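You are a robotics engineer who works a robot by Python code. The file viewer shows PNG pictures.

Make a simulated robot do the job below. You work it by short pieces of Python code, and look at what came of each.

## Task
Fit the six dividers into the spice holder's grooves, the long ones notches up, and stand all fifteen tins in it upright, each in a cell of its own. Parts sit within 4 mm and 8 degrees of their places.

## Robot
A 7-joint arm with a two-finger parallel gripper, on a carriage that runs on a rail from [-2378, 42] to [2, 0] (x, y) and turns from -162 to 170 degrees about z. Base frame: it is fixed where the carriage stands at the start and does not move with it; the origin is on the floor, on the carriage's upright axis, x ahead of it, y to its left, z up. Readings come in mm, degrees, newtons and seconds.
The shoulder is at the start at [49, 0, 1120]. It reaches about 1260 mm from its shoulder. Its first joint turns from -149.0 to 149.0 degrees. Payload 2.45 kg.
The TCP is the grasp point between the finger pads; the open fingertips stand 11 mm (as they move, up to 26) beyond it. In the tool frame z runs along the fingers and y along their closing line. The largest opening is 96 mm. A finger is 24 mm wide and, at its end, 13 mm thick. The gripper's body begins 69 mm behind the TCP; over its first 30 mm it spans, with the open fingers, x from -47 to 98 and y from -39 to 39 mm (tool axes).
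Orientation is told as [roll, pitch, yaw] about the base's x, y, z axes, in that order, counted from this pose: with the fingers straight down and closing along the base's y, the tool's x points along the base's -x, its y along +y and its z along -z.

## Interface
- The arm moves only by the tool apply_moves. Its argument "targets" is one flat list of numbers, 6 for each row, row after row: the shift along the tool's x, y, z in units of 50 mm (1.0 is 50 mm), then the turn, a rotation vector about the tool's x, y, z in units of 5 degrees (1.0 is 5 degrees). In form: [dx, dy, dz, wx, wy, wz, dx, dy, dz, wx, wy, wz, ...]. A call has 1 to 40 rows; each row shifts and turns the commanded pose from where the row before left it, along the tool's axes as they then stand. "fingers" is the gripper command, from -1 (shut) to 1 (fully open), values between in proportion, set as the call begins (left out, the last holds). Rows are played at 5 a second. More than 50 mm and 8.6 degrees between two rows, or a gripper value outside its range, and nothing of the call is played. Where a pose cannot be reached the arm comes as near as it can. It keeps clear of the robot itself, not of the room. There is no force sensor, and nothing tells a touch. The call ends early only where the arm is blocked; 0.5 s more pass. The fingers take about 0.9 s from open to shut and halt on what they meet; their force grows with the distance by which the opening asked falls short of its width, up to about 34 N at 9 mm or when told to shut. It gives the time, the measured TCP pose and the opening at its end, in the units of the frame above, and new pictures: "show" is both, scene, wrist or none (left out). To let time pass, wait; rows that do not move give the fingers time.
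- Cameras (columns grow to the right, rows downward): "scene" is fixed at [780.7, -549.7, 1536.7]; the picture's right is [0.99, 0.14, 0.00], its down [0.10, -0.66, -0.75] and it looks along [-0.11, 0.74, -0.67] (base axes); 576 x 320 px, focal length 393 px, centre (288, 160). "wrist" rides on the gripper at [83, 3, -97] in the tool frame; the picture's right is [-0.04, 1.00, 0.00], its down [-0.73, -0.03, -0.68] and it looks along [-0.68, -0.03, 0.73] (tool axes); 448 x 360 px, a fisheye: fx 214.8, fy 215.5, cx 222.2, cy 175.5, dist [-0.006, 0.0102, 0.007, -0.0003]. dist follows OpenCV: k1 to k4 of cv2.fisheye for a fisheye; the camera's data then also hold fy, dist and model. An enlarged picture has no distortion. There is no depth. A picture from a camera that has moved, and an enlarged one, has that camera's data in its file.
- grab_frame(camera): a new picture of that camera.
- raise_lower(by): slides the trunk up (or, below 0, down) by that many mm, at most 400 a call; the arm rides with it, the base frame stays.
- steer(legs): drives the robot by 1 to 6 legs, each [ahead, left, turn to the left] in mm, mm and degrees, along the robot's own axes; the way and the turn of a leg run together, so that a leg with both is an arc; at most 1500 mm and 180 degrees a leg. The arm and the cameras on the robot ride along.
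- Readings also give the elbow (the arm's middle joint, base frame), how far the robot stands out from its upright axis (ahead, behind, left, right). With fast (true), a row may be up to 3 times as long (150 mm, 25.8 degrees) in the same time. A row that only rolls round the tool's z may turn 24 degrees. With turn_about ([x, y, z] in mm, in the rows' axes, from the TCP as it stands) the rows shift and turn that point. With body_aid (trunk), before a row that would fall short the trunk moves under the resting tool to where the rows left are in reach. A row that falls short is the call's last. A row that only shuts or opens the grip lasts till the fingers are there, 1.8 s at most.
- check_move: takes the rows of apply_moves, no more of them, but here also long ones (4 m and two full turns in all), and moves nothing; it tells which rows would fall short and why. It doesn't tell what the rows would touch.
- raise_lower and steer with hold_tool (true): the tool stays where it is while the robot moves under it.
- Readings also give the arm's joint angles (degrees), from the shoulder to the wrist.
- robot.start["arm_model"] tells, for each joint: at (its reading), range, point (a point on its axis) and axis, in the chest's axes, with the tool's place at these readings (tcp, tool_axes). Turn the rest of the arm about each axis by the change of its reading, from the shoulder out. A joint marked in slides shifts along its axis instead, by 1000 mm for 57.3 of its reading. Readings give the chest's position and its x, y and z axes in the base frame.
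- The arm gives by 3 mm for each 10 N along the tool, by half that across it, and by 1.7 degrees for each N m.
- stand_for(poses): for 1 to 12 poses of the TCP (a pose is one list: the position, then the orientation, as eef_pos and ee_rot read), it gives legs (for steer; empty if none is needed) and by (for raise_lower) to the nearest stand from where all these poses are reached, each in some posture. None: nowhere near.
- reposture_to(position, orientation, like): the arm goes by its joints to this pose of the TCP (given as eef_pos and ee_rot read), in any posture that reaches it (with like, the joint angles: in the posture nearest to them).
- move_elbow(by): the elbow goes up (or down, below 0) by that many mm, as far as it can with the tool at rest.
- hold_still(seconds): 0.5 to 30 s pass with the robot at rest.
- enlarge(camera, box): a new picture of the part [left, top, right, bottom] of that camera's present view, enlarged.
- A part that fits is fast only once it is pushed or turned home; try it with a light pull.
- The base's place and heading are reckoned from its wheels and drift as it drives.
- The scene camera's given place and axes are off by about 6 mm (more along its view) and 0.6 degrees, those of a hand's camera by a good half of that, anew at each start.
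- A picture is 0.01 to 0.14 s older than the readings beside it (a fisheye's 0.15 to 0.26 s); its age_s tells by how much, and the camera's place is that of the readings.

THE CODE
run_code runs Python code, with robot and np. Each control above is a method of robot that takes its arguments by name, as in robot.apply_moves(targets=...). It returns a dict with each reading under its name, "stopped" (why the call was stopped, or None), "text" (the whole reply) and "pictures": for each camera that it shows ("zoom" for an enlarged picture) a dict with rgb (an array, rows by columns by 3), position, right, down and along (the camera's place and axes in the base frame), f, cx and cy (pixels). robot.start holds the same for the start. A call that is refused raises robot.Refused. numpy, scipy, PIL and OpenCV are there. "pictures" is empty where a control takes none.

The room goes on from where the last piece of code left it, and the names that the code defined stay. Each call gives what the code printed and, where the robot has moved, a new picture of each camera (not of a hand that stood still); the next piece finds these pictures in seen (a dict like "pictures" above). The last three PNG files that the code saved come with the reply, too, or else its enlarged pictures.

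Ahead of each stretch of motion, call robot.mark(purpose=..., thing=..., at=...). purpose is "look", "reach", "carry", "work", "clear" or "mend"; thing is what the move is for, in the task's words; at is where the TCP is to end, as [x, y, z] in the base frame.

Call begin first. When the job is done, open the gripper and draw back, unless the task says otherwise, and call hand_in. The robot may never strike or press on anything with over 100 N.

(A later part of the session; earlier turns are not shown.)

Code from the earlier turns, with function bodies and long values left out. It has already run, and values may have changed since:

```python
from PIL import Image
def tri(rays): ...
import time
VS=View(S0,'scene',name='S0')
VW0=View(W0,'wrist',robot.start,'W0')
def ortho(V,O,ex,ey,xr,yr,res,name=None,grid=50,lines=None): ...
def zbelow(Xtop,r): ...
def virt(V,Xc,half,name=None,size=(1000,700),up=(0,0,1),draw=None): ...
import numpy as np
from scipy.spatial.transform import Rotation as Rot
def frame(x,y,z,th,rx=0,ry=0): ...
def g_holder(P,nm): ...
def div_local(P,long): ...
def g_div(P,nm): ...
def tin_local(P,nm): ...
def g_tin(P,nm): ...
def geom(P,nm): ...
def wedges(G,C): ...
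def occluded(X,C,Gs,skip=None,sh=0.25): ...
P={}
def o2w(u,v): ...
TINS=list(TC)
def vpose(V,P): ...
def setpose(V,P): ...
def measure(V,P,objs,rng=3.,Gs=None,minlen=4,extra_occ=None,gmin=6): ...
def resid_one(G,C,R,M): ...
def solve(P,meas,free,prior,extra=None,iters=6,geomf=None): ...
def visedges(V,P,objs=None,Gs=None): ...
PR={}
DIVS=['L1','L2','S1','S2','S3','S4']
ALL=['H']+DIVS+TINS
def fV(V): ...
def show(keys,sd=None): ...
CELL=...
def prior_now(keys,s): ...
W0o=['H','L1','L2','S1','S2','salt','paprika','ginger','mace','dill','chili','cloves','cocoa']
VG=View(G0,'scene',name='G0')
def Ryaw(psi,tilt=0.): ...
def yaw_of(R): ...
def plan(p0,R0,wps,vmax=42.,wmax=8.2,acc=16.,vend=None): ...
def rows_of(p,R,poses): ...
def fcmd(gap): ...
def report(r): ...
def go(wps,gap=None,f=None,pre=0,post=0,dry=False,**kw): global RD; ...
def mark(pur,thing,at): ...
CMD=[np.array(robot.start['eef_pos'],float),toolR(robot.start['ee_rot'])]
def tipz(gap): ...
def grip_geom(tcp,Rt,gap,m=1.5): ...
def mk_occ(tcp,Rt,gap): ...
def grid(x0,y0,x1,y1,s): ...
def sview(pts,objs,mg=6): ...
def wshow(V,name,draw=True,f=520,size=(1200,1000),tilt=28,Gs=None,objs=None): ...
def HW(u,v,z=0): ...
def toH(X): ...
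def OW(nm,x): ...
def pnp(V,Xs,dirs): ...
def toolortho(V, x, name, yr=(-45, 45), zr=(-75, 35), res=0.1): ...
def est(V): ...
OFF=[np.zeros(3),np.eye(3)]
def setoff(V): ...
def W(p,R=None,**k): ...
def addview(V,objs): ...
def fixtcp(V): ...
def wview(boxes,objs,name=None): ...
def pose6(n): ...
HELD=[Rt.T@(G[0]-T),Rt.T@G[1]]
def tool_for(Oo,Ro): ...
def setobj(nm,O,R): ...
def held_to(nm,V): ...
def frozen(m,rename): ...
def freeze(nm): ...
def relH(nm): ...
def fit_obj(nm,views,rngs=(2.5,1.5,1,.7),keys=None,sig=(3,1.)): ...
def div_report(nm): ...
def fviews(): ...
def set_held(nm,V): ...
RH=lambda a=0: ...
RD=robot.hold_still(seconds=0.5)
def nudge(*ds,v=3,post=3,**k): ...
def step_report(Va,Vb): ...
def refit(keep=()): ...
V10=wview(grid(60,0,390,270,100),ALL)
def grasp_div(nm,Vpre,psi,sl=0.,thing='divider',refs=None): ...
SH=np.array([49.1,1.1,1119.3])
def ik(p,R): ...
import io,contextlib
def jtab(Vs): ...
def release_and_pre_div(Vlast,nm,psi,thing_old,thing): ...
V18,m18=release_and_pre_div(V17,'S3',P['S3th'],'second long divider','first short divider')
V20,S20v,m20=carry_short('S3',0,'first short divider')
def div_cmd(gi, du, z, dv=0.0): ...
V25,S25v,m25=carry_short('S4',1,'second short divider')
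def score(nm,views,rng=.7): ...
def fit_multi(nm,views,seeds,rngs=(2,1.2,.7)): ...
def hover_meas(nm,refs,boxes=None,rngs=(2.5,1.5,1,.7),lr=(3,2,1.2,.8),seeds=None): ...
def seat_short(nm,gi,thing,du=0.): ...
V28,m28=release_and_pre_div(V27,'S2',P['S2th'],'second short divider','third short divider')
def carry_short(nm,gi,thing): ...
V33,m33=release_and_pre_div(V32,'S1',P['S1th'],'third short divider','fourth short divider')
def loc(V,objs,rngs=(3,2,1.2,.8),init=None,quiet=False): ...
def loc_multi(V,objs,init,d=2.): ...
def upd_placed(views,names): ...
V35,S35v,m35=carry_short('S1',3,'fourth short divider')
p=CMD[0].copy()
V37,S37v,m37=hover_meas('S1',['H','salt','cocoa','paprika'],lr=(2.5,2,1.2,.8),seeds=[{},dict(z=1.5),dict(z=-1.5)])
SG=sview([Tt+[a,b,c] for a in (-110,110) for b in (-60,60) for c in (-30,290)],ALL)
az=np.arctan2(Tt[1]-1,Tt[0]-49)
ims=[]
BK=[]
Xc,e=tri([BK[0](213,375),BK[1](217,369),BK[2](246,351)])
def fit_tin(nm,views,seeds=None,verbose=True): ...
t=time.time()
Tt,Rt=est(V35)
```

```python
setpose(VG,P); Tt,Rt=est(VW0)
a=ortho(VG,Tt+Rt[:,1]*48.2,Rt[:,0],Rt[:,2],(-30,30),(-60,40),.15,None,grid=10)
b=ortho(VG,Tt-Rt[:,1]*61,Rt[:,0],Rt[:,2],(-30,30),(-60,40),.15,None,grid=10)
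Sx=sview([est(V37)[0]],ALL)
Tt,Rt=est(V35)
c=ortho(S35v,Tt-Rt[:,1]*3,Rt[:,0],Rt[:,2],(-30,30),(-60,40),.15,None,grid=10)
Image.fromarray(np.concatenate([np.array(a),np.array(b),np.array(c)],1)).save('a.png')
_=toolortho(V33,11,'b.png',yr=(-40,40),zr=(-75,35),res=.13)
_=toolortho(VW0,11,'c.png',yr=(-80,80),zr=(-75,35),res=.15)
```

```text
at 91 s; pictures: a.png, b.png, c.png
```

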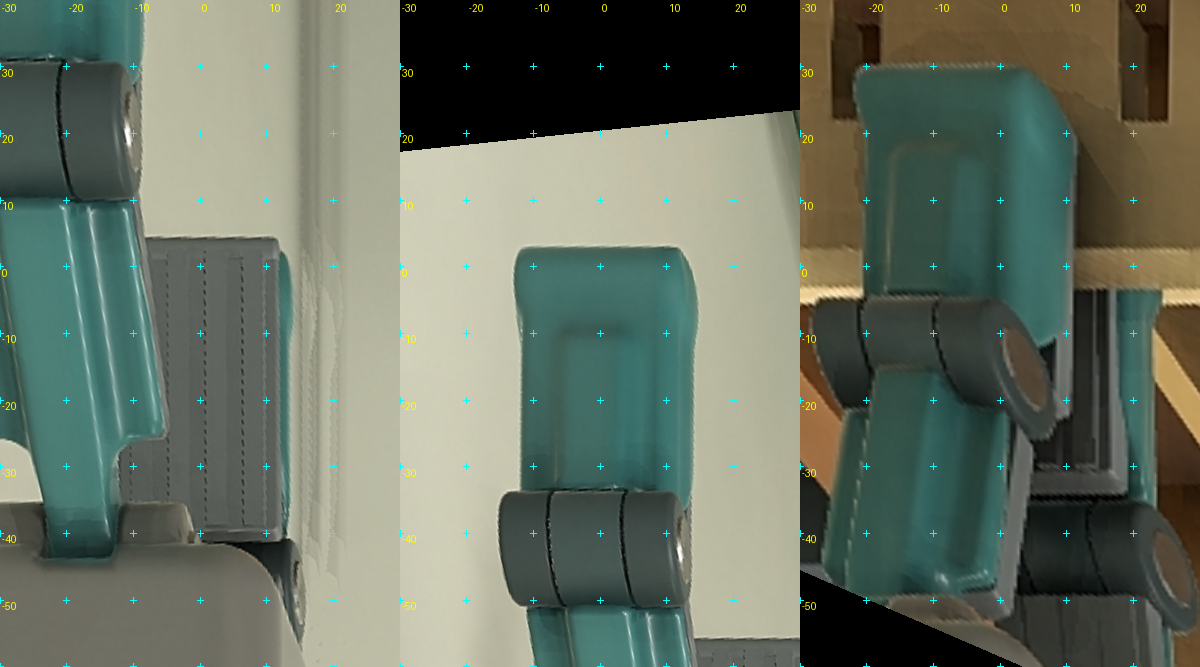

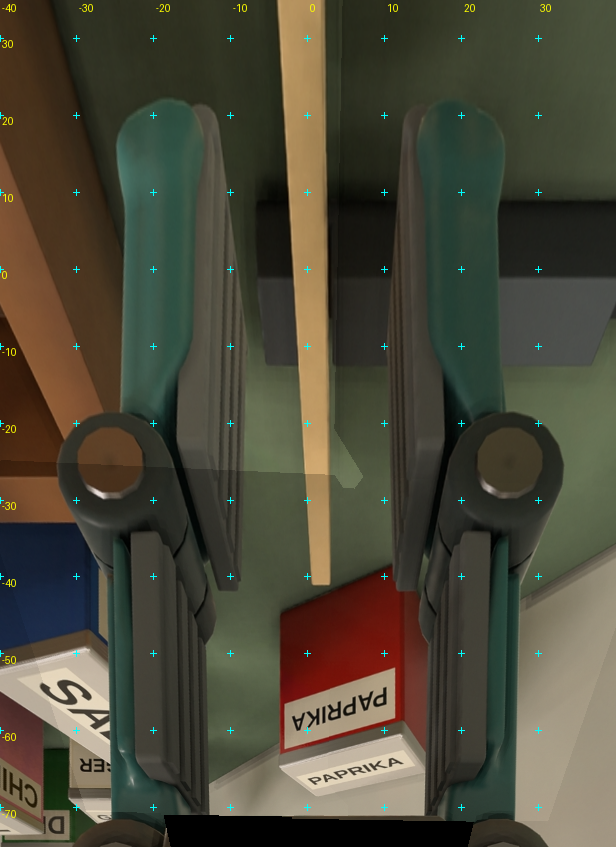

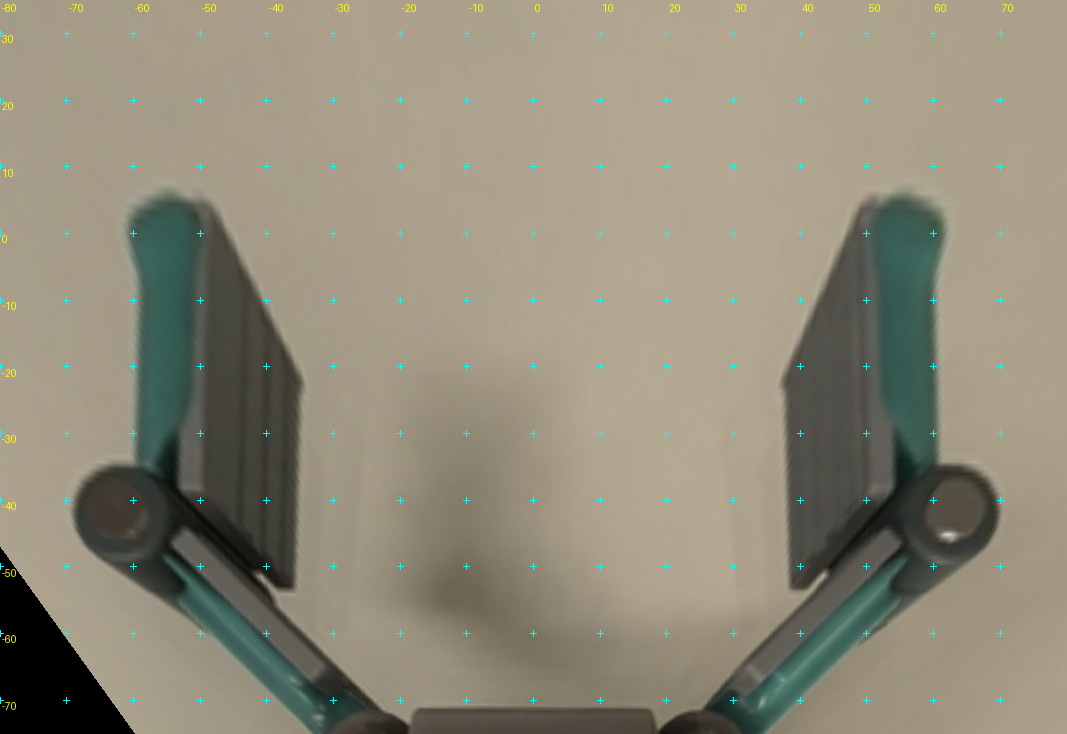

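```python
# gauge shift: camera 5 mm farther along the tool, so the world model sinks by 5 mm
dzg=5.0
P['wz']+=dzg; PR['wz']=(P['wz'],.3)
for k in ('zt','hz','dz','sz'): P[k]-=dzg
PR['sz']=(0,6.)
HELD[0][2]+=dzg
def tipz(gap): return 26.5-(48-np.sqrt(48**2-((gap-23)/2*.975)**2))
def grip_geom(tcp,Rt,gap,m=1.5):
    g=gap/2; tz=tipz(gap); B=[]
    for s in (-1,1):
        B+=[[(-12.5-m,s*(g-m*.5),tz+m),(12.5+m,s*(g+13.5+m),tz-47)],[(-15-m,s*(g+3),tz-41),(15+m,s*(g+20+m),tz-59)],[(-12-m,s*(min(g+4,14)),tz-50),(12+m,s*(max(g+18,32)),-70)]]
    B+=[[(-29,-41,-67),(29,41,-130)],[(-16,-22,-62),(16,22,-70)],[(-49,-22,-76),(-28,22,-130)],[(-42,-42,-120),(42,42,-270)]]
    return tcp,Rt,None,np.array(B,float),None
def boxpts(lo,hi,st=4.):
    ax=[np.linspace(a,b,max(2,int(abs(b-a)/st)+1)) for a,b in zip(lo,hi)]
    G=np.stack(np.meshgrid(*ax,indexing='ij'),-1).reshape(-1,3)
    k=np.zeros(len(G),bool)
    for i in range(3): k|=(G[:,i]==ax[i][0])|(G[:,i]==ax[i][-1])
    return G[k]
from functools import lru_cache
@lru_cache(None)
def gpts(gap):
    g=gap/2; tz=tipz(gap); L=[]
    for s in (-1,1):
        L+=[boxpts((-12.3,s*g,tz),(12.3,s*(g+13),tz-45),3.),boxpts((-15,s*(g+5),tz-43),(15,s*(g+19),tz-57))]
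        for t in np.linspace(0,1,5):
            y=(g+12)*(1-t)+24*t; z=(tz-50)*(1-t)-72*t; L.append(boxpts((-12,s*(y-6),z-3),(12,s*(y+6),z+3),12))
    L+=[boxpts((-28,-39,-69),(28,39,-125),12),boxpts((-47,-20,-76),(-28,20,-128),12),boxpts((76,-15,-90),(112,15,-145),12)]
    a=np.linspace(0,2*np.pi,24,endpoint=False)
    for z in (-125,-160,-190): L.append(np.stack([37*np.cos(a),37*np.sin(a),z+0*a],1))
    return np.concatenate(L)
def armpts(p,R):
    w=p-R[:,2]*217; e=w-SH; e/=np.linalg.norm(e); t=np.cross([0,0,1.],e); t/=np.linalg.norm(t); n=np.cross(e,t)
    a=np.linspace(0,2*np.pi,16,endpoint=False); c=36*(np.cos(a)[:,None]*e+np.sin(a)[:,None]*n)
    L=[w+c+t*32,w+c-t*32,(w-t*48)[None],(w+t*48)[None]]
    for d in (50,110,250): L.append(np.array([w-e*d+t*s*50+n*q*45 for s in (-1,1) for q in (-1,1)]))
    return np.concatenate(L)
WN=[np.array([np.cos(np.radians(a)),np.sin(np.radians(a)),0]) for a in (P['hth']+45,P['hth']+135)]; WG=6.
def wall_clear(X): return min(float((WG-(X-Xc)@n).min()) for n in WN)
def box_dist(X,O,R,lo,hi):
    x=(X-O)@R; d=np.maximum(np.array(lo)-x,x-np.array(hi)); return float((np.linalg.norm(np.maximum(d,0),axis=1)+np.minimum(d.max(1),0)).min())
def dims(n): return P['ca%d'%CELL[n][0]],P['cb%d'%CELL[n][1]]
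def cell_c(n):
    c,r=CELL[n]; ub=[-P['hl']/2-3]+[P['gu%d'%i] for i in range(4)]+[P['hl']/2+3]; vb=[-P['hw']/2-3,P['gv0'],P['gv1'],P['hw']/2+3]
    return (ub[c]+ub[c+1])/2,(vb[r]+vb[r+1])/2
def cell_pose(n,flip=0,z=0.):
    u,v=cell_c(n); return HW(u,v,P['tinh']-P['hdep']+z),RH(180*flip)
def tin_pose(n):
    G=geom(P,n); return G[0],G[1]
def tin_dist(X,n,pose):
    a,b=dims(n); return box_dist(X,pose[0],pose[1],(-a/2,-b/2,-72),(a/2,b/2,0))
def grasp_rel(n,ax,side,tilt=0.,off=0.,d=20.):
    """tool pose in the tin's frame; ax 'a' closes along the label, 'b' across it"""
    w=dims(n)[0 if ax=='a' else 1]; R=Ryaw((90 if ax=='a' else 0)+180*side,tilt); R0=Ryaw((90 if ax=='a' else 0)+180*side)
    tip=np.array([0,0,-d])+R0[:,0]*off
    return tip-R[:,2]*tipz(w),R,w
def grasp_eval(n,ax,side,tilt=0.,off=0.,d=20.,extra=12):
    p,R,w=grasp_rel(n,ax,side,tilt,off,d); O,Rn=tin_pose(n); pw=O+Rn@p; Rw=Rn@R
    X=np.concatenate([pw+gpts(round(w+extra))@Rw.T,pw+gpts(round(w))@Rw.T]); A=armpts(pw,Rw)
    return dict(wall=wall_clear(np.concatenate([X,A])),nb={m:tin_dist(X,m,tin_pose(m)) for m in TINS if m!=n},psi=yaw_of(Rw),j=ik(pw,Rw))
for n in TINS:
    for ax in 'ab':
        for side in (0,1):
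            e=grasp_eval(n,ax,side); ok=abs(e['j'][5])<168
            print(n,CELL[n],ax,side,'psi %.0f'%e['psi'],'j7 %.0f'%e['j'][5],'wall %.0f'%e['wall'],{m:round(x) for m,x in e['nb'].items() if x<6})
```

```text
thyme (3, 0) a 0 psi -21 j7 68 wall -3 {}
thyme (3, 0) a 1 psi 159 j7 -112 wall 1 {}
thyme (3, 0) b 0 psi -111 j7 158 wall -61 {}
thyme (3, 0) b 1 psi 69 j7 -22 wall -2 {}
pepper (3, 2) a 0 psi 106 j7 -55 wall 43 {}
pepper (3, 2) a 1 psi -74 j7 125 wall -18 {}
pepper (3, 2) b 0 psi 16 j7 35 wall 39 {}
pepper (3, 2) b 1 psi -164 j7 -145 wall 39 {}
sage (2, 1) a 0 psi 39 j7 14 wall 110 {'cumin': 5}
sage (2, 1) a 1 psi -141 j7 -166 wall 81 {'cumin': 5}
sage (2, 1) b 0 psi -51 j7 104 wall 70 {}
sage (2, 1) b 1 psi 129 j7 -76 wall 116 {}
mustard (4, 2) a 0 psi 41 j7 2 wall 175 {}
mustard (4, 2) a 1 psi -139 j7 -178 wall 140 {}
mustard (4, 2) b 0 psi -49 j7 92 wall 132 {}
mustard (4, 2) b 1 psi 131 j7 -88 wall 177 {}
oregano (0, 2) a 0 psi 50 j7 -9 wall 111 {}
oregano (0, 2) a 1 psi -130 j7 171 wall 64 {}
oregano (0, 2) b 0 psi -40 j7 81 wall 79 {}
oregano (0, 2) b 1 psi 140 j7 -99 wall 110 {}
cocoa (2, 2) a 0 psi 41 j7 -36 wall 174 {'chili': 5}
cocoa (2, 2) a 1 psi -139 j7 144 wall 132 {'chili': 5}
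cocoa (2, 2) b 0 psi -49 j7 54 wall 176 {}
cocoa (2, 2) b 1 psi 131 j7 -126 wall 139 {}
salt (2, 0) a 0 psi 60 j7 -50 wall 89 {}
salt (2, 0) a 1 psi -120 j7 130 wall 81 {}
salt (2, 0) b 0 psi -30 j7 40 wall 98 {}
salt (2, 0) b 1 psi 150 j7 -140 wall 43 {}
paprika (4, 1) a 0 psi -19 j7 30 wall 2 {}
paprika (4, 1) a 1 psi 161 j7 -150 wall -58 {}
paprika (4, 1) b 0 psi -109 j7 120 wall 5 {}
paprika (4, 1) b 1 psi 71 j7 -60 wall 7 {}
ginger (0, 0) a 0 psi -47 j7 51 wall 53 {}
ginger (0, 0) a 1 psi 133 j7 -129 wall 13 {}
ginger (0, 0) b 0 psi -137 j7 141 wall 10 {}
ginger (0, 0) b 1 psi 43 j7 -39 wall 53 {}
chili (4, 0) a 0 psi 48 j7 -49 wall 114 {'cocoa': 5}
chili (4, 0) a 1 psi -132 j7 131 wall 80 {'cocoa': 5}
chili (4, 0) b 0 psi -42 j7 41 wall 116 {}
chili (4, 0) b 1 psi 138 j7 -139 wall 71 {}
mace (3, 1) a 0 psi -46 j7 46 wall 11 {}
mace (3, 1) a 1 psi 134 j7 -134 wall -32 {}
mace (3, 1) b 0 psi -136 j7 136 wall -31 {}
mace (3, 1) b 1 psi 44 j7 -44 wall 11 {}
dill (0, 1) a 0 psi -46 j7 41 wall 61 {}
dill (0, 1) a 1 psi 134 j7 -139 wall 19 {}
dill (0, 1) b 0 psi -136 j7 131 wall 18 {}
dill (0, 1) b 1 psi 44 j7 -49 wall 61 {}
cloves (1, 1) a 0 psi -48 j7 40 wall 12 {}
cloves (1, 1) a 1 psi 132 j7 -140 wall -27 {}
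cloves (1, 1) b 0 psi -138 j7 130 wall -33 {}
cloves (1, 1) b 1 psi 42 j7 -50 wall 12 {}
saffron (1, 0) a 0 psi -36 j7 102 wall -41 {}
saffron (1, 0) a 1 psi 144 j7 -78 wall -13 {}
saffron (1, 0) b 0 psi -126 j7 -168 wall -65 {}
saffron (1, 0) b 1 psi 54 j7 12 wall -15 {}
cumin (1, 2) a 0 psi 115 j7 -57 wall 36 {}
cumin (1, 2) a 1 psi -65 j7 123 wall -20 {}
cumin (1, 2) b 0 psi 25 j7 33 wall 33 {'sage': -2}
cumin (1, 2) b 1 psi -155 j7 -147 wall 23 {'sage': -2}
at 91 s; pictures: none, as the robot has not moved
```

```python
for n,opts in (('thyme',[('a',1),('b',1),('a',0)]),('paprika',[('a',0),('b',1),('b',0)]),('saffron',[('a',1),('b',1)]),('mace',[('a',0),('b',1)]),('cloves',[('a',0),('b',1)])):
    for ax,side in opts:
        print(n,ax,side)
        for off in (0,4,8,12):
            print('  off',off,[(t,round(grasp_eval(n,ax,side,t,off*(1 if not(n=='paprika' and ax=='b' and side==0) else -1),d=20 if n not in('mace','cloves') else 10,extra=10)['wall'])) for t in (-30,-20,-15,-10,-5,0,5,10,20)])
```

```text
thyme a 1
  off 0 [(-30, 10), (-20, 8), (-15, 7), (-10, 6), (-5, 4), (0, 1), (5, -6), (10, -13), (20, -27)]
  off 4 [(-30, 12), (-20, 10), (-15, 8), (-10, 7), (-5, 6), (0, 3), (5, -5), (10, -12), (20, -26)]
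  off 8 [(-30, 13), (-20, 11), (-15, 10), (-10, 8), (-5, 7), (0, 4), (5, -3), (10, -10), (20, -24)]
  off 12 [(-30, 14), (-20, 13), (-15, 11), (-10, 10), (-5, 8), (0, 5), (5, -2), (10, -9), (20, -23)]
thyme b 1
  off 0 [(-30, 26), (-20, 25), (-15, 25), (-10, 16), (-5, 7), (0, -2), (5, -19), (10, -38), (20, -77)]
  off 4 [(-30, 30), (-20, 29), (-15, 28), (-10, 19), (-5, 11), (0, 2), (5, -15), (10, -35), (20, -73)]
  off 8 [(-30, 34), (-20, 33), (-15, 32), (-10, 23), (-5, 14), (0, 6), (5, -11), (10, -31), (20, -69)]
  off 12 [(-30, 37), (-20, 36), (-15, 36), (-10, 27), (-5, 18), (0, 10), (5, -7), (10, -27), (20, -65)]
thyme a 0
  off 0 [(-30, -40), (-20, -27), (-15, -20), (-10, -13), (-5, -8), (0, -3), (5, 0), (10, 4), (20, 8)]
  off 4 [(-30, -41), (-20, -28), (-15, -22), (-10, -15), (-5, -10), (0, -5), (5, -1), (10, 3), (20, 7)]
  off 8 [(-30, -42), (-20, -30), (-15, -23), (-10, -16), (-5, -11), (0, -6), (5, -2), (10, 2), (20, 6)]
  off 12 [(-30, -44), (-20, -31), (-15, -24), (-10, -17), (-5, -12), (0, -7), (5, -4), (10, 0), (20, 4)]
paprika a 0
  off 0 [(-30, 29), (-20, 28), (-15, 28), (-10, 19), (-5, 11), (0, 2), (5, -10), (10, -28), (20, -66)]
  off 4 [(-30, 33), (-20, 32), (-15, 32), (-10, 23), (-5, 14), (0, 6), (5, -6), (10, -25), (20, -63)]
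  off 8 [(-30, 37), (-20, 36), (-15, 35), (-10, 27), (-5, 18), (0, 10), (5, -3), (10, -21), (20, -59)]
  off 12 [(-30, 41), (-20, 40), (-15, 39), (-10, 31), (-5, 22), (0, 14), (5, 1), (10, -17), (20, -55)]
paprika b 1
  off 0 [(-30, 16), (-20, 14), (-15, 12), (-10, 11), (-5, 10), (0, 7), (5, 3), (10, -3), (20, -16)]
  off 4 [(-30, 17), (-20, 15), (-15, 14), (-10, 12), (-5, 11), (0, 9), (5, 5), (10, -1), (20, -15)]
  off 8 [(-30, 18), (-20, 16), (-15, 15), (-10, 14), (-5, 12), (0, 10), (5, 6), (10, 0), (20, -13)]
  off 12 [(-30, 20), (-20, 17), (-15, 16), (-10, 15), (-5, 14), (0, 11), (5, 7), (10, 1), (20, -12)]
paprika b 0
  off 0 [(-30, -28), (-20, -16), (-15, -9), (-10, -4), (-5, 1), (0, 5), (5, 8), (10, 11), (20, 14)]
  off 4 [(-30, -27), (-20, -15), (-15, -8), (-10, -2), (-5, 2), (0, 6), (5, 9), (10, 12), (20, 15)]
  off 8 [(-30, -26), (-20, -13), (-15, -7), (-10, -1), (-5, 3), (0, 7), (5, 11), (10, 14), (20, 16)]
  off 12 [(-30, -24), (-20, -12), (-15, -6), (-10, 0), (-5, 4), (0, 9), (5, 12), (10, 15), (20, 17)]
saffron a 1
  off 0 [(-30, 2), (-20, 2), (-15, 1), (-10, -3), (-5, -8), (0, -13), (5, -22), (10, -33), (20, -55)]
  off 4 [(-30, 5), (-20, 4), (-15, 4), (-10, -1), (-5, -6), (0, -10), (5, -19), (10, -31), (20, -53)]
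  off 8 [(-30, 7), (-20, 6), (-15, 6), (-10, 2), (-5, -3), (0, -8), (5, -17), (10, -29), (20, -51)]
  off 12 [(-30, 9), (-20, 9), (-15, 8), (-10, 4), (-5, -1), (0, -6), (5, -15), (10, -26), (20, -48)]
saffron b 1
  off 0 [(-30, 4), (-20, 3), (-15, 3), (-10, 0), (-5, -7), (0, -15), (5, -28), (10, -45), (20, -79)]
  off 4 [(-30, 7), (-20, 7), (-15, 6), (-10, 4), (-5, -4), (0, -11), (5, -24), (10, -42), (20, -75)]
  off 8 [(-30, 11), (-20, 10), (-15, 9), (-10, 7), (-5, -1), (0, -8), (5, -21), (10, -38), (20, -72)]
  off 12 [(-30, 14), (-20, 13), (-15, 13), (-10, 10), (-5, 3), (0, -5), (5, -18), (10, -35), (20, -69)]
mace a 0
  off 0 [(-30, 25), (-20, 24), (-15, 23), (-10, 22), (-5, 17), (0, 11), (5, 2), (10, -8), (20, -38)]
  off 4 [(-30, 27), (-20, 27), (-15, 26), (-10, 25), (-5, 20), (0, 14), (5, 4), (10, -5), (20, -35)]
  off 8 [(-30, 30), (-20, 29), (-15, 29), (-10, 28), (-5, 23), (0, 17), (5, 7), (10, -2), (20, -32)]
  off 12 [(-30, 33), (-20, 32), (-15, 32), (-10, 31), (-5, 26), (0, 20), (5, 10), (10, 1), (20, -29)]
mace b 1
  off 0 [(-30, 26), (-20, 25), (-15, 25), (-10, 23), (-5, 17), (0, 11), (5, 2), (10, -9), (20, -38)]
  off 4 [(-30, 29), (-20, 28), (-15, 28), (-10, 26), (-5, 20), (0, 14), (5, 5), (10, -6), (20, -36)]
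  off 8 [(-30, 32), (-20, 31), (-15, 31), (-10, 29), (-5, 23), (0, 17), (5, 7), (10, -3), (20, -33)]
  off 12 [(-30, 34), (-20, 34), (-15, 33), (-10, 31), (-5, 25), (0, 19), (5, 10), (10, 0), (20, -30)]
cloves a 0
  off 0 [(-30, 28), (-20, 28), (-15, 28), (-10, 24), (-5, 18), (0, 12), (5, 3), (10, -10), (20, -38)]
  off 4 [(-30, 31), (-20, 30), (-15, 30), (-10, 26), (-5, 21), (0, 15), (5, 6), (10, -7), (20, -35)]
  off 8 [(-30, 34), (-20, 33), (-15, 33), (-10, 29), (-5, 23), (0, 18), (5, 9), (10, -4), (20, -33)]
  off 12 [(-30, 37), (-20, 36), (-15, 36), (-10, 32), (-5, 26), (0, 20), (5, 11), (10, -1), (20, -30)]
cloves b 1
  off 0 [(-30, 28), (-20, 27), (-15, 27), (-10, 25), (-5, 18), (0, 12), (5, 2), (10, -10), (20, -39)]
  off 4 [(-30, 31), (-20, 30), (-15, 30), (-10, 28), (-5, 21), (0, 15), (5, 5), (10, -7), (20, -36)]
  off 8 [(-30, 34), (-20, 33), (-15, 33), (-10, 31), (-5, 24), (0, 18), (5, 8), (10, -4), (20, -34)]
  off 12 [(-30, 37), (-20, 36), (-15, 36), (-10, 34), (-5, 27), (0, 20), (5, 11), (10, -2), (20, -31)]
at 91 s; pictures: none, as the robot has not moved
```

```python
lib6=r'''
ZC=944.
DONE=[]
def defoff(): OFF[0]=np.array([-.6,.2,-.2]); OFF[1]=Rot.from_rotvec(np.radians([0,0,.2])).as_matrix()
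def path_clear(poses,gap,skip=(),held=None,gap2=None):
    out=dict(wall=1e9,tin=(1e9,''),holder=1e9,j7=0); O,R=frame(P['hx'],P['hy'],P['hz'],P['hth'])
    prev=(CMD[0],CMD[1]); PP=[]
    for q,Q in poses:
        r=Rot.from_matrix(Q@prev[1].T).as_rotvec()
        for f in (.33,.67,1): PP.append((prev[0]+(q-prev[0])*f,Rot.from_rotvec(r*f).as_matrix()@prev[1]))
        prev=(q,Q)
    for q,Q in PP:
        q=q-OFF[0]; X=q+gpts(round(gap))@Q.T
        out['holder']=min(out['holder'],box_dist(X,O,R,(-155,-89,-50),(155,89,0)))
        if held:
            a,b=dims(held); X=np.concatenate([X,q+(HELD[0]+boxpts((-a/2,-b/2,-72),(a/2,b/2,0),6)@HELD[1].T)@Q.T])
        out['wall']=min(out['wall'],wall_clear(np.concatenate([X,armpts(q,Q)])))
        out['j7']=max(out['j7'],abs(ik(q,Q)[5]))
        for m in TINS:
            if m in skip or m==held: continue
            ps=tin_pose(m)
            if np.linalg.norm(ps[0][:2]-q[:2])>170: continue
            d=tin_dist(X,m,ps)
            if d<out['tin'][0]: out['tin']=(round(d,1),m)
    print('clearances: wall %.1f holder %.1f j7 %.0f tin'%(out['wall'],out['holder'],out['j7']),out['tin'],len(poses),'rows'); return out
def grasp_world(n,ax,side,tilt,off,d):
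    p,R,w=grasp_rel(n,ax,side,tilt,off,d); O,Rn=tin_pose(n); return O+Rn@p,Rn@R,w
def reach_wps(g,Rg,stop=0.,zc=ZC):
    T=CMD[0]; w=[]
    if T[2]<zc-1: w.append(dict(p=[T[0],T[1],zc+4],blend=14,v=30))
    w.append(W([g[0],g[1],zc+6],Rg,blend=14)); w.append(W(g+[0,0,stop],Rg,v=18)); return w
def tin_report(n):
    o,R=relH(n); u,v=cell_c(n); b=o+R@[0,0,-72]; yaw=(np.degrees(np.arctan2(R[1,0],R[0,0]))+90)%180-90
    print(n,'bottom-centre off cell',b-[u,v,0],'top off',o[:2]-[u,v],'top z %.1f'%o[2],'yaw %.2f'%yaw,'tilt',np.degrees(R[:2,2]))
'''
open('lib6.py','w').write(lib6); exec(lib6)
for n in DIVS: P[n+'z']=P['hz']-P['dz']-.15; P[n+'rx']=0;P[n+'ry']=0
upd_placed([V37,S37v],['L1','L2','S2','S4'])
mark('clear','fourth short divider',CMD[0]+[0,0,40])
go([],gap=24,post=1)
go([dict(p=CMD[0]+[0,0,40],v=30)])
defoff()
g,Rg,w=grasp_world('chili','a',0,0,0,20); gap=w+12
wp=reach_wps(g,Rg,stop=32); ps=plan(CMD[0],CMD[1],wp); path_clear(ps,gap)
mark('reach','chili tin',g)
go(wp,gap=gap,post=3)
V38=wview(grid(60,0,390,270,100),ALL)
m38=loc_multi(V38,['H','cocoa','salt','ginger','mace','dill','cloves','paprika','chili'],[0,0,0]); setoff(V38)
_=wshow(V38,'a.png'); _=toolortho(V38,11,'b.png',yr=(-70,70),zr=(-75,45),res=.16)
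```

```text
L1 centre [ 0.05 16.12 -0.15] bottom ends [-147.38   16.1   -39.88] [147.47  16.14 -39.88] roll 0.0
L2 centre [  0.02 -27.04  -0.15] bottom ends [-147.41  -27.01  -39.88] [147.44 -27.07 -39.88] roll 0.0
S2 centre [28.56 -1.19 -0.15] bottom ends [ 28.51 -82.83 -39.88] [ 28.6   80.45 -39.88] roll 0.0
S4 centre [-48.97  -0.32  -0.15] bottom ends [-48.98 -81.97 -39.88] [-48.95  81.32 -39.88] roll 0.0
t=91.3 pos [682.  195.8 874.8] rot [-0.3, -0.1, 44.0] gap 23.9 | err [ 0.78 -0.04 -1.58] [-0.15 -0.28 -0.21] | j [-17.2, 87.6, 5.0, 6.6, -0.3, -87.5, -26.8] 
t=92.6 pos [681.9 196.5 916.9] rot [-0.3, -0.1, 44.0] gap 23.9 | err [0.68 0.66 0.52] [-0.15 -0.28 -0.21] | j [-17.4, 91.2, 5.0, 6.6, -0.3, -91.0, -26.7] 
clearances: wall 113.5 holder 30.2 j7 49 tin (15.8, 'cocoa') 10 rows
t=95.3 pos [796.8 -13.6 926.3] rot [-0.1, 0.2, 48.3] gap 71.6 | err [-0.35 -2.87 -0.3 ] [-0.22  0.06  0.07] | j [1.0, 91.9, 7.5, 9.0, -0.1, -91.8, -49.3] 
72.7 72.9 39.0 32.1 72.4 {'W65': (92, 0.099)} W65_x=0.65  W65_y=-2.57  W65_z=0.62  W65_rx=0.04  W65_ry=-0.05  W65_rz=0.17
cmd-true [-0.32  4.17 -0.9 ] [ 0.11 -0.01 -0.11]
at 95 s; pictures: scene, wrist, a.png, b.png
```

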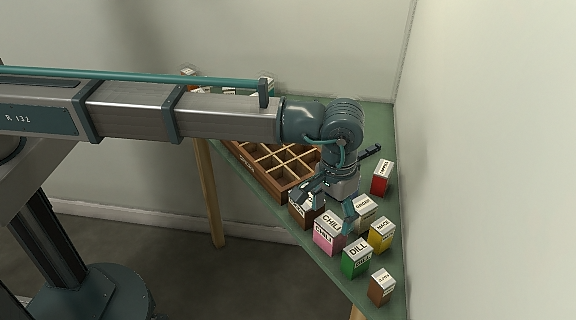

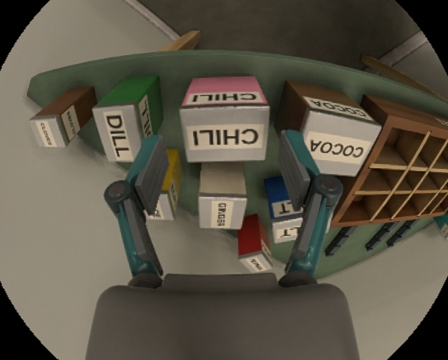

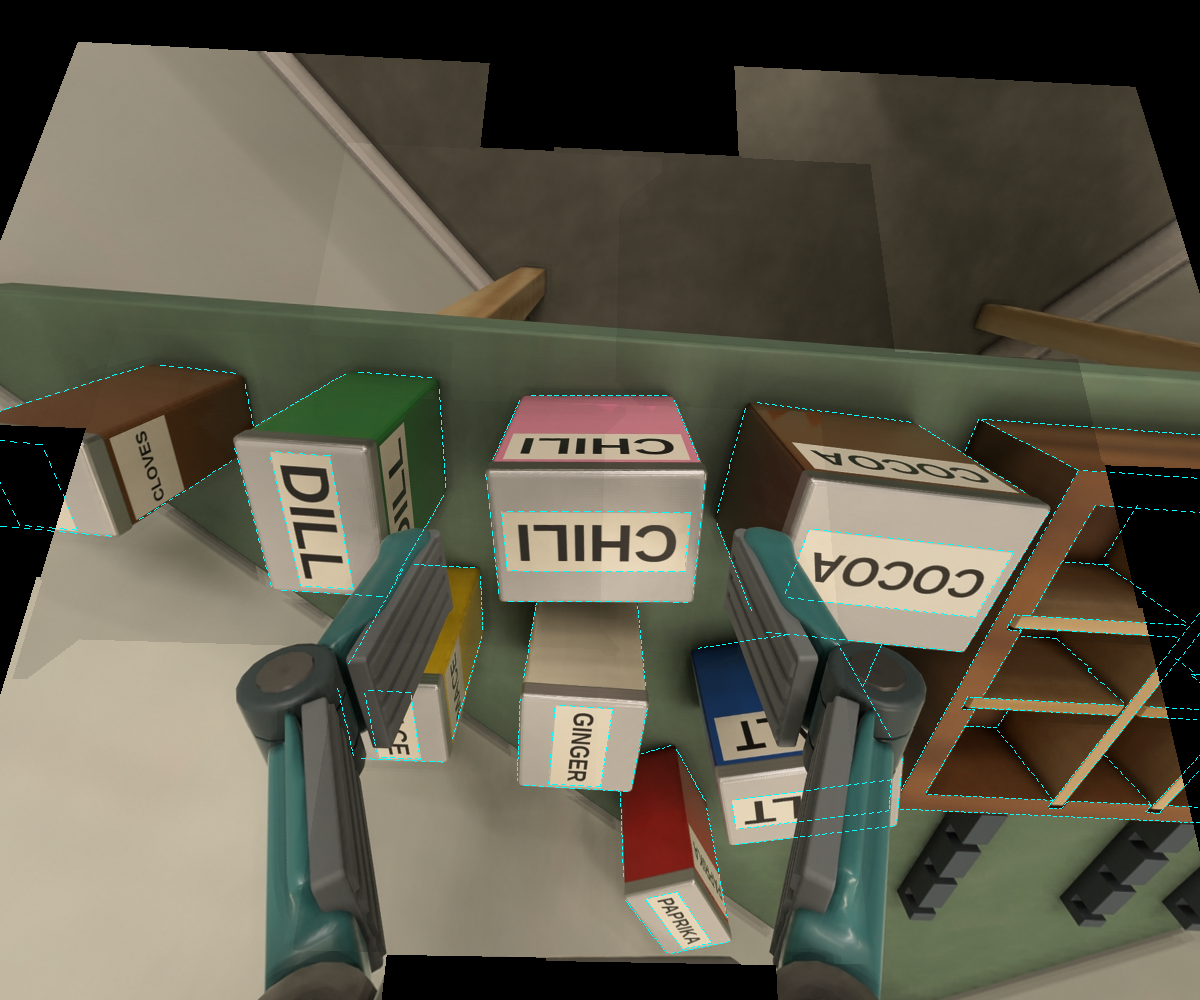

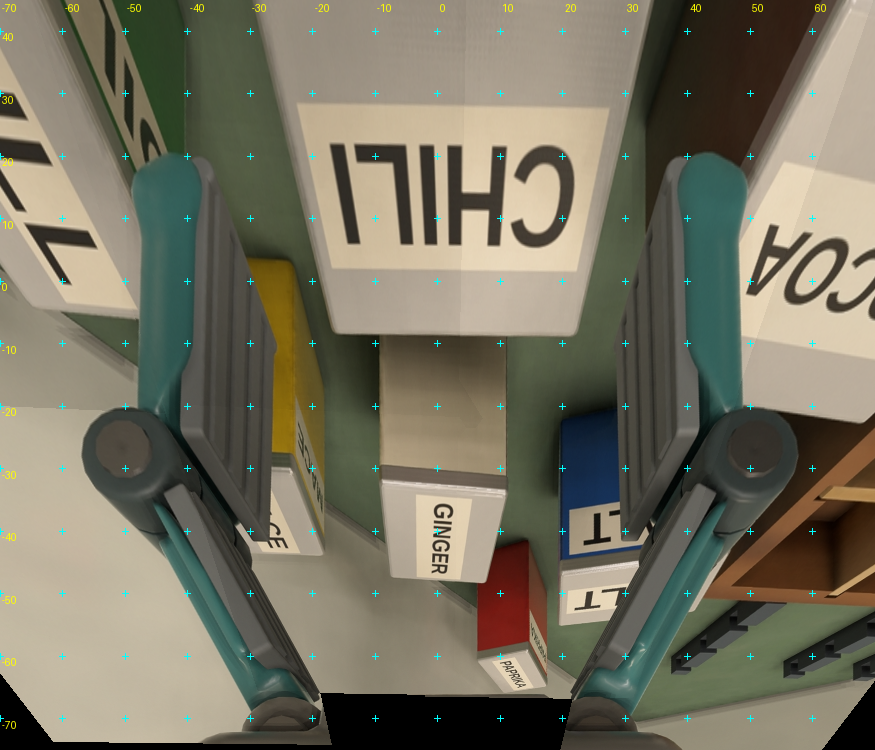

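```python
def pick_carry(n,ax,side,psi_place,tilt=0.,off=0.,d=20.,hz=6.,turn=None,extra_wp=None):
    g,Rg,w=grasp_world(n,ax,side,tilt,off,d)
    T=CMD[0]-OFF[0]
    wp=[W([g[0],g[1],T[2]-8],Rg,blend=5),W(g,Rg,v=16)]
    path_clear(plan(CMD[0],CMD[1],wp),RD['finger_gap'],skip=(n,))
    mark('reach',n+' tin',g)
    go(wp); go([],f=-1,post=1)
    assert w-4.5<RD['finger_gap']<w+2, RD['finger_gap']
    O,Rn=tin_pose(n); HELD[0]=Rg.T@(O-g); HELD[0][1]=.4; HELD[1]=Rg.T@Rn
    freeze(n)
    return carry(n,psi_place,hz,turn)
def carry(n,psi_place,hz=6.,turn=None):
    T=CMD[0].copy(); R0=CMD[1].copy(); defoff()
    for flip in (0,1):
        hov,Rh=tool_for(*cell_pose(n,flip,P['hdep']+hz))
        if abs((yaw_of(Rh)-psi_place+180)%360-180)<20: break
    else: raise RuntimeError('no flip')
    FLIP[n]=flip
    zc=hov[2]-hz+32.2+12
    wp=[dict(p=[T[0],T[1],zc],blend=12,v=35),W([hov[0],hov[1],zc],Rh,blend=12,**({'turn':turn} if turn else {})),W(hov,Rh,v=16)]
    c=path_clear(plan(CMD[0],CMD[1],wp),RD['finger_gap'],held=n)
    assert c['wall']>3 and c['tin'][0]>3 and c['j7']<170
    mark('carry',n+' tin',hov)
    go(wp,post=3)
    return tin_meas(n,first=True)
FLIP={}
def tin_meas(n,first=False,show_=True):
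    V=wview(grid(70,0,380,270,100),ALL)
    T0=V.cmd[0]-OFF[0]; init=list((T0-V.tcp)*.5)+[0,0,0]
    for k,a in zip(fV(V),init): P[k]=a
    held_to(n,V)
    refs=['H']+DIVS+[m for m in TINS if m!=n and m not in DONE and np.linalg.norm(tin_pose(m)[0][:2]-V.tcp[:2])<200]
    if first: m=loc_multi(V,refs,init)
    else: m=loc(V,refs,init=init,rngs=(2.5,1.5,1,.8))
    held_to(n,V)
    G=geom(P,n); lo,hi=G[3][0]
    Sv=sview([G[0]+G[1]@np.array([a,b,c]) for a in (lo[0],hi[0]) for b in (lo[1],hi[1]) for c in (lo[2]-8,hi[2])],ALL)
    seeds=[{},dict(z=-2),dict(z=2),dict(s=2),dict(s=-2),dict(w=2),dict(w=-2)] if first else [{},dict(z=1.5)]
    fit_multi(n,[V,Sv],seeds); set_held(n,V); setoff(V); tin_report(n)
    if show_:
        a=wshow(V,None,size=(900,800),f=470,tilt=24)[0]; b=virt(Sv,G[0]-[0,0,40],55,None,size=(600,800),draw=visedges(Sv,P,[n,'H']+DIVS))[0]
        Image.fromarray(np.concatenate([np.array(a),np.array(b)],1)).save('a.png')
    return V,Sv,m
fit_tin('chili',[VS,VW0,V38],seeds=[(0,0,0)])
Vh,Sh,mh=pick_carry('chili','a',0,44)
```

```text
chili 37.6 [np.float64(-0.02), np.float64(0.01), np.float64(-0.08)] [np.float64(797.73), np.float64(-10.93), np.float64(-42.05)]
clearances: wall 113.7 holder 101.8 j7 49 tin (5.4, 'cocoa') 4 rows
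t=96.5 pos [796.5  -7.4 894.8] rot [-0.1, 0.1, 47.8] gap 71.6 | err [-0.91 -0.64  0.9 ] [-0.25  0.   -0.03] | j [0.6, 89.3, 7.5, 9.0, -0.1, -89.3, -48.4] 
t=97.6 pos [796.5  -7.5 894.9] rot [-0.1, 0.1, 47.8] gap 60.0 | err [-0.91 -0.74  1.  ] [-0.25  0.   -0.03] | j [0.6, 89.3, 7.5, 9.0, -0.1, -89.3, -48.4] 
clearances: wall 117.0 holder 58.1 j7 48 tin (8.5, 'cocoa') 12 rows
t=100.7 pos [673.4 139.5 949.7] rot [0.1, 0.3, 44.4] gap 60.0 | err [2.71 1.97 0.09] [-0.14  0.28  0.21] | j [-12.6, 94.1, 4.5, 5.9, -0.1, -94.3, -31.7] 
99.8 99.8 99.8 99.8 99.8 {'W66': (114, 0.054)} W66_x=0.42  W66_y=-1.92  W66_z=0.51  W66_rx=-0.02  W66_ry=0.04  W66_rz=0.06
19.8 19.8 19.8 21.2 14.3 12.4 21.2 {'W66': (15, 0.029), 'S67': (9, 0.122)}
chilix=672.43(0.10)  chiliy=138.42(0.10)  chiliz=54.79(0.12)  chilith=-45.58(0.23)  chilirx=-0.32(0.10)  chiliry=0.16(0.16)
held [0.12 0.12 2.91] [-0.1   0.09 -0.09]
cmd-true [-1.92 -0.89  0.08] [ 0.12 -0.21 -0.14]
chili bottom-centre off cell [0.21 1.17 5.86] top off [0.41 1.57] top z 77.9 yaw 0.42 tilt [0.15 0.32]
at 101 s; pictures: scene, wrist, a.png
```

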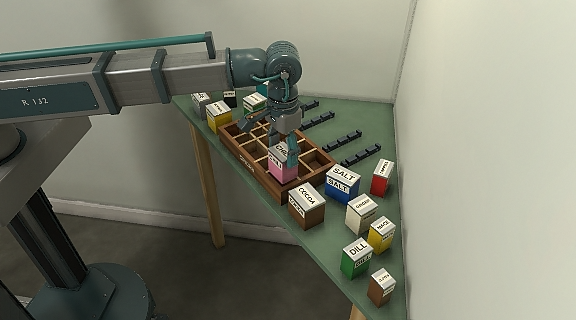

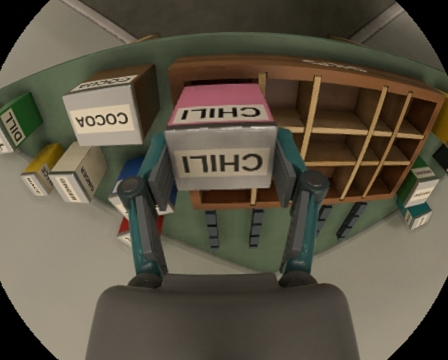

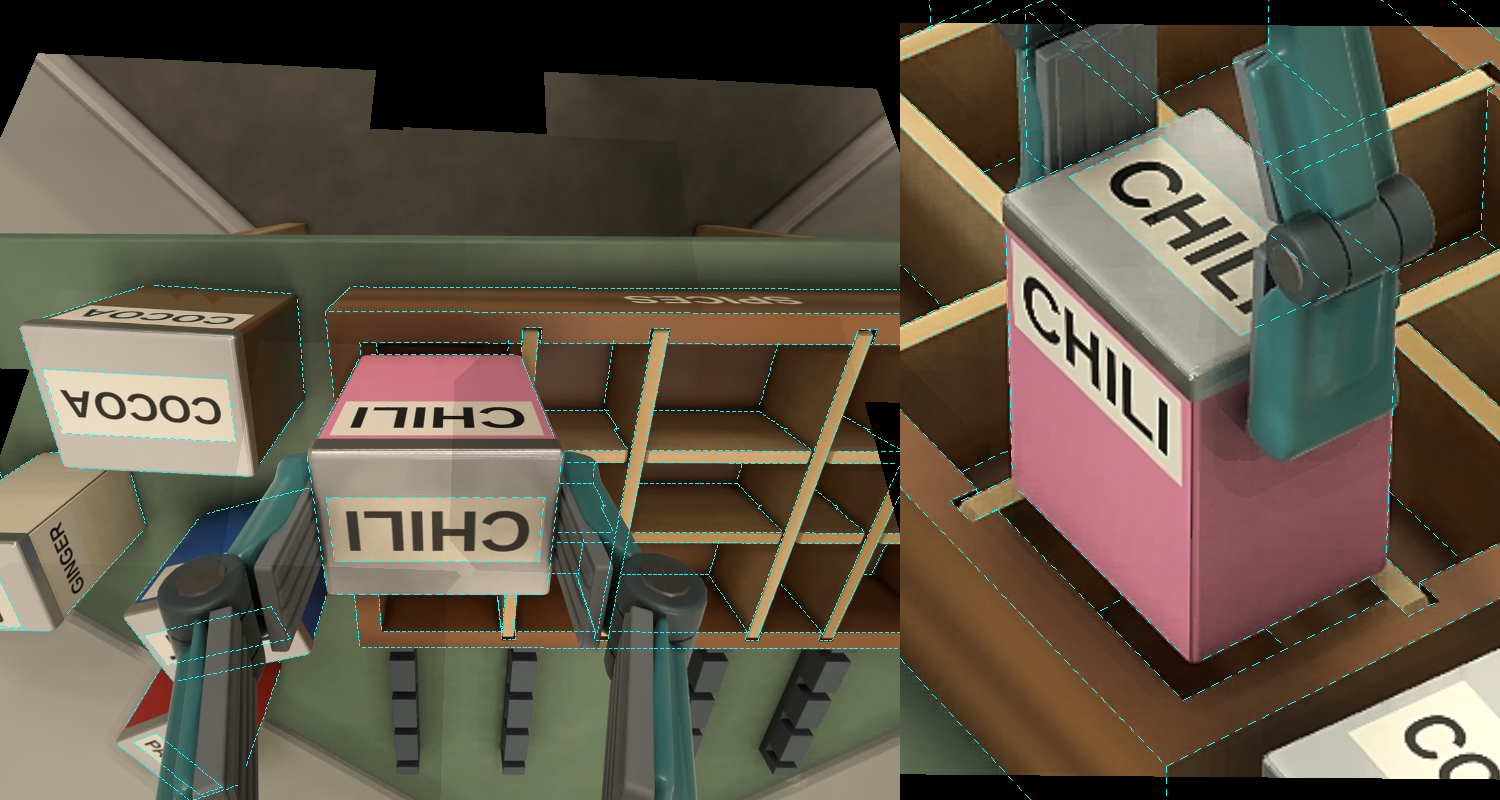

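```python
SORD=['S3','S4','S2','S1']
def cell_c(n):
    c,r=CELL[n]; ub=[-P['hl']/2-3]+[relH(s)[0][0] for s in SORD]+[P['hl']/2+3]; vb=[-P['hw']/2-3,relH('L2')[0][1],relH('L1')[0][1],P['hw']/2+3]
    return (ub[c]+ub[c+1])/2,(vb[r]+vb[r+1])/2
def tin_err(n):
    o,R=relH(n); u,v=cell_c(n); b=o+R@[0,0,-72]; yaw=(np.degrees(np.arctan2(R[1,0],R[0,0]))+90)%180-90
    return b-[u,v,0],yaw,np.degrees(R[:2,2])
def enter(n,depth=4.,lim=.7):
    e,yaw,tl=tin_err(n)
    if abs(yaw)>lim or np.abs(tl).max()>lim:
        a=tool_for(*cell_pose(n,FLIP[n],P['hdep']+min(2.,e[2]-1))); b=tool_for(*cell_pose(n,FLIP[n],P['hdep']-depth))
        go([W(*a,v=3.5),W(*b,v=3.5)],post=3)
    else:
        h=max(e[2]-2.,.5); nudge((-e[0],-e[1],-h),(0,0,-(e[2]-h)-depth),v=3.5,post=3)
    return tin_meas(n)
def seat(n,press=.6,stop=0.):
    e,yaw,tl=tin_err(n); o,_=relH(n); u,v=cell_c(n)
    assert e[2]<-2, e
    c=(np.array(e[:2])+o[:2]-[u,v])/2
    dz=-(P['hdep']+e[2])-press+stop
    p=CMD[0]+RH()@np.array([-c[0],-c[1],0])*.7
    mark('carry',n+' tin',p+[0,0,dz]-OFF[0])
    go([dict(p=p+[0,0,dz+5],v=14),dict(p=p+[0,0,dz],v=6)],post=2)
Vh,Sh,mh=enter('chili')
```

```text
t=102.2 pos [671.6 136.2 939.3] rot [0.0, -0.2, 44.2] gap 60.0 | err [ 1.91 -0.37 -0.46] [ 0.14 -0.14  0.01] | j [-12.3, 93.2, 4.4, 5.7, 0.2, -93.1, -31.9] 
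{'W68': (103, 0.05)} W68_x=0.07  W68_y=-2.24  W68_z=-0.38  W68_rx=0.02  W68_ry=0.03  W68_rz=0.05
16.7 16.7 {'W68': (13, 0.044), 'S69': (6, 0.119)}
chilix=671.12(0.10)  chiliy=135.82(0.10)  chiliz=44.36(0.13)  chilith=-45.61(0.28)  chilirx=0.18(0.16)  chiliry=0.23(0.16)
held [0.15 0.12 2.85] [-0.16  0.04 -0.22]
cmd-true [-1.62  0.74  0.71] [-0.21  0.11  0.02]
chili bottom-centre off cell [ 0.86 -0.71 -4.57] top off [ 1.16 -0.94] top z 67.4 yaw 0.40 tilt [ 0.24 -0.18]
at 102 s; pictures: scene, wrist, a.png
```

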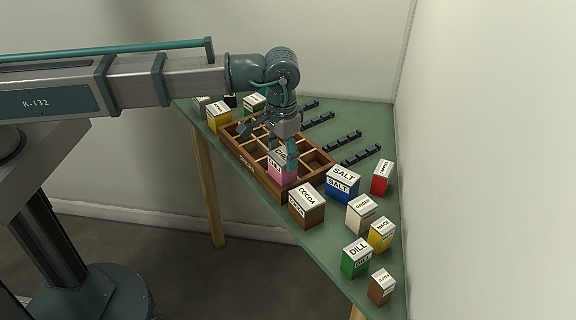

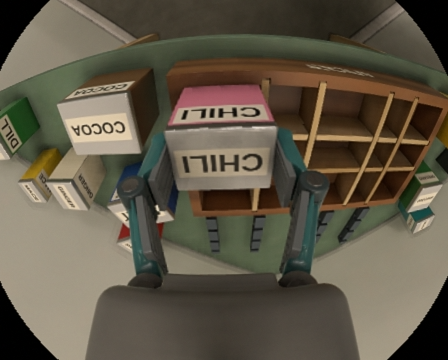

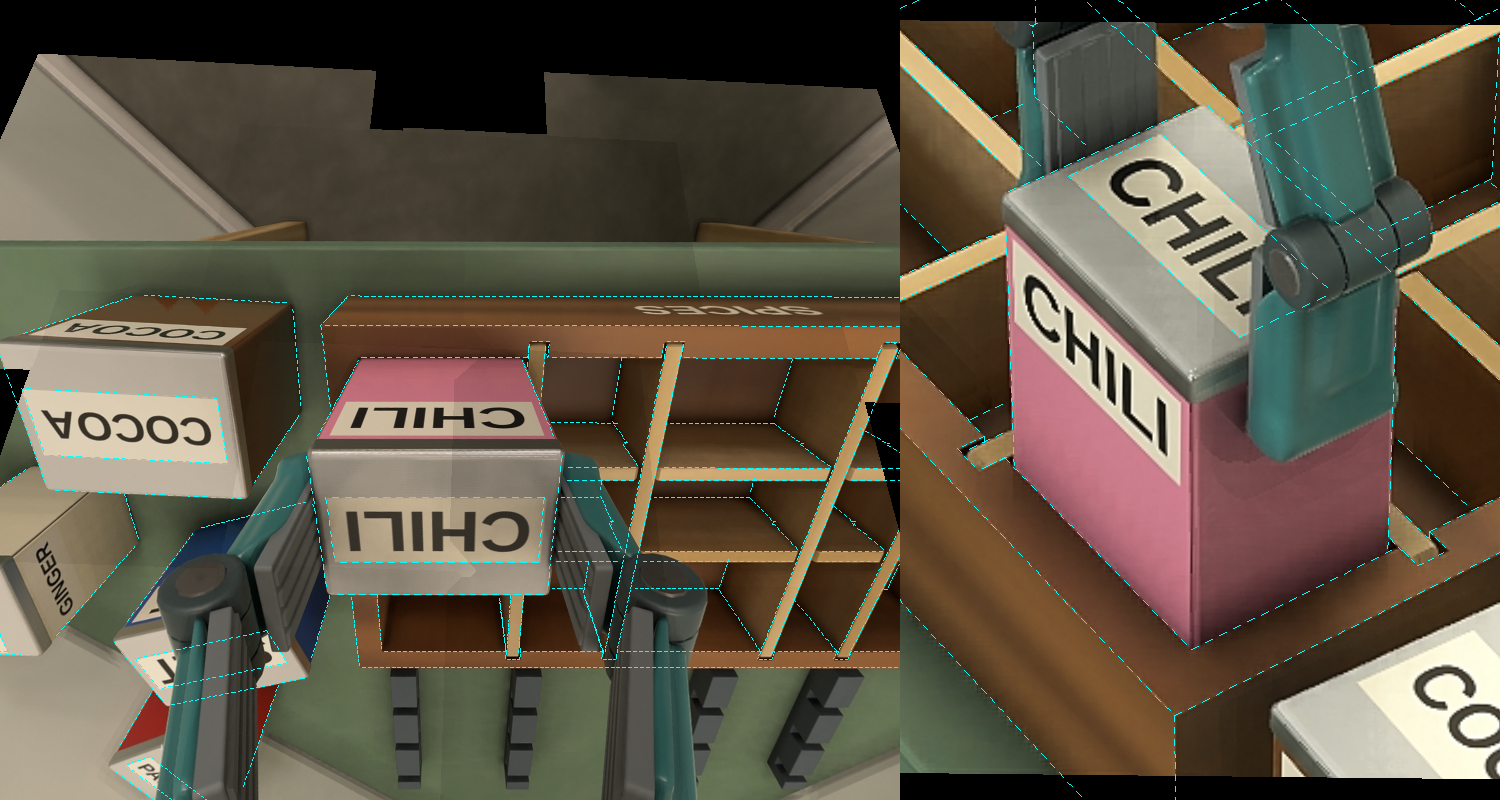

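```python
def seated_check(n):
    V,Sv,m=tin_meas(n,show_=False); e,yaw,tl=tin_err(n)
    assert e[2]<-38.8, e
    upd=[d for d in DIVS]
    with contextlib.redirect_stdout(io.StringIO()):
        for d in DIVS:
            try: upd_placed([V,Sv],[d])
            except Exception: pass
    P[n+'z']=P['hz']-P['hdep']-P['zt']; P[n+'rx']=0; P[n+'ry']=0
    return V,Sv
def release_reach(n,nxt,ax,side,tilt=0.,off=0.,d=20.,extra=12,relgap=None,turn=None):
    w=RD['finger_gap']; g,Rg,w2=grasp_world(nxt,ax,side,tilt,off,d); gap=w2+extra
    direct=(w+9<=gap<=w+32) and relgap is None
    rg=gap if direct else (relgap or w+11)
    DONE.append(n)
    T=CMD[0]-OFF[0]; X=T+gpts(round(rg))@CMD[1].T
    print('release clearance',sorted([(round(tin_dist(X,m,tin_pose(m)),1),m) for m in TINS if m!=n])[:2])
    mark('clear',n+' tin',T+[0,0,35])
    go([],gap=rg,post=1)
    if not direct:
        top=tin_pose(n)[0][2]; dz=top+8-(T[2]-26.5)+(4 if abs(CMD[1][2,0])>.05 else 0)
        go([dict(p=CMD[0]+[0,0,dz],v=30)])
    defoff()
    wp=reach_wps(g,Rg,stop=d+12)
    if turn: wp[-2]['turn']=turn
    c=path_clear(plan(CMD[0],CMD[1],wp),gap,skip=())
    assert c['wall']>3 and c['tin'][0]>2 and c['j7']<170
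    mark('reach',nxt+' tin',g)
    go(wp,gap=gap,post=3)
    V=wview(grid(60,0,390,270,100),ALL)
    refs=['H']+[m for m in TINS if np.linalg.norm(tin_pose(m)[0][:2]-V.tcp[:2])<220]
    m=loc_multi(V,refs,[0,0,0]); setoff(V)
    fit_tin(nxt,[V],seeds=[(0,0,0),(0,0,3),(0,0,-3),(1.5,0,0),(-1.5,0,0),(0,1.5,0),(0,-1.5,0)])
    _=wshow(V,'a.png',size=(1000,850),f=450)
    return V,m
seat('chili'); seated_check('chili')
Vp,mp=release_reach('chili','cocoa','a',0)
```

```text
t=103.5 pos [669.5 138.8 904.4] rot [0.0, -0.2, 44.1] gap 60.0 | err [-0.12  1.32  0.72] [ 0.14 -0.14 -0.09] | j [-12.5, 90.2, 4.4, 5.7, 0.2, -90.0, -31.6] 
{'W70': (87, 0.043)} W70_x=0.08  W70_y=-2.66  W70_z=-0.82  W70_rx=-0.10  W70_ry=-0.02  W70_rz=0.01
13.1 13.1 {'W70': (11, 0.033), 'S71': (5, 0.183)}
chilix=670.07(0.12)  chiliy=137.10(0.11)  chiliz=10.90(0.13)  chilith=-45.75(0.42)  chilirx=0.07(0.24)  chiliry=0.32(0.42)
held [0.18 0.11 2.85] [-0.2   0.1  -0.18]
cmd-true [-0.66  0.34 -1.91] [-0.2   0.04  0.12]
chili bottom-centre off cell [ -0.88  -0.74 -38.03] top off [-0.49 -0.82] top z 34.0 yaw 0.26 tilt [ 0.32 -0.06]
Traceback (most recent call last):
  File "code68", line 37, in <module>
    seat('chili'); seated_check('chili')
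                   ~~~~~~~~~~~~^^^^^^^^^
  File "code68", line 4, in seated_check
    assert e[2]<-38.8, e
           ^^^^^^^^^^
AssertionError: [ -0.88  -0.74 -38.03]
at 104 s; pictures: scene, wrist, 635_zoom.png, 636_zoom.png, 637_zoom.png
```

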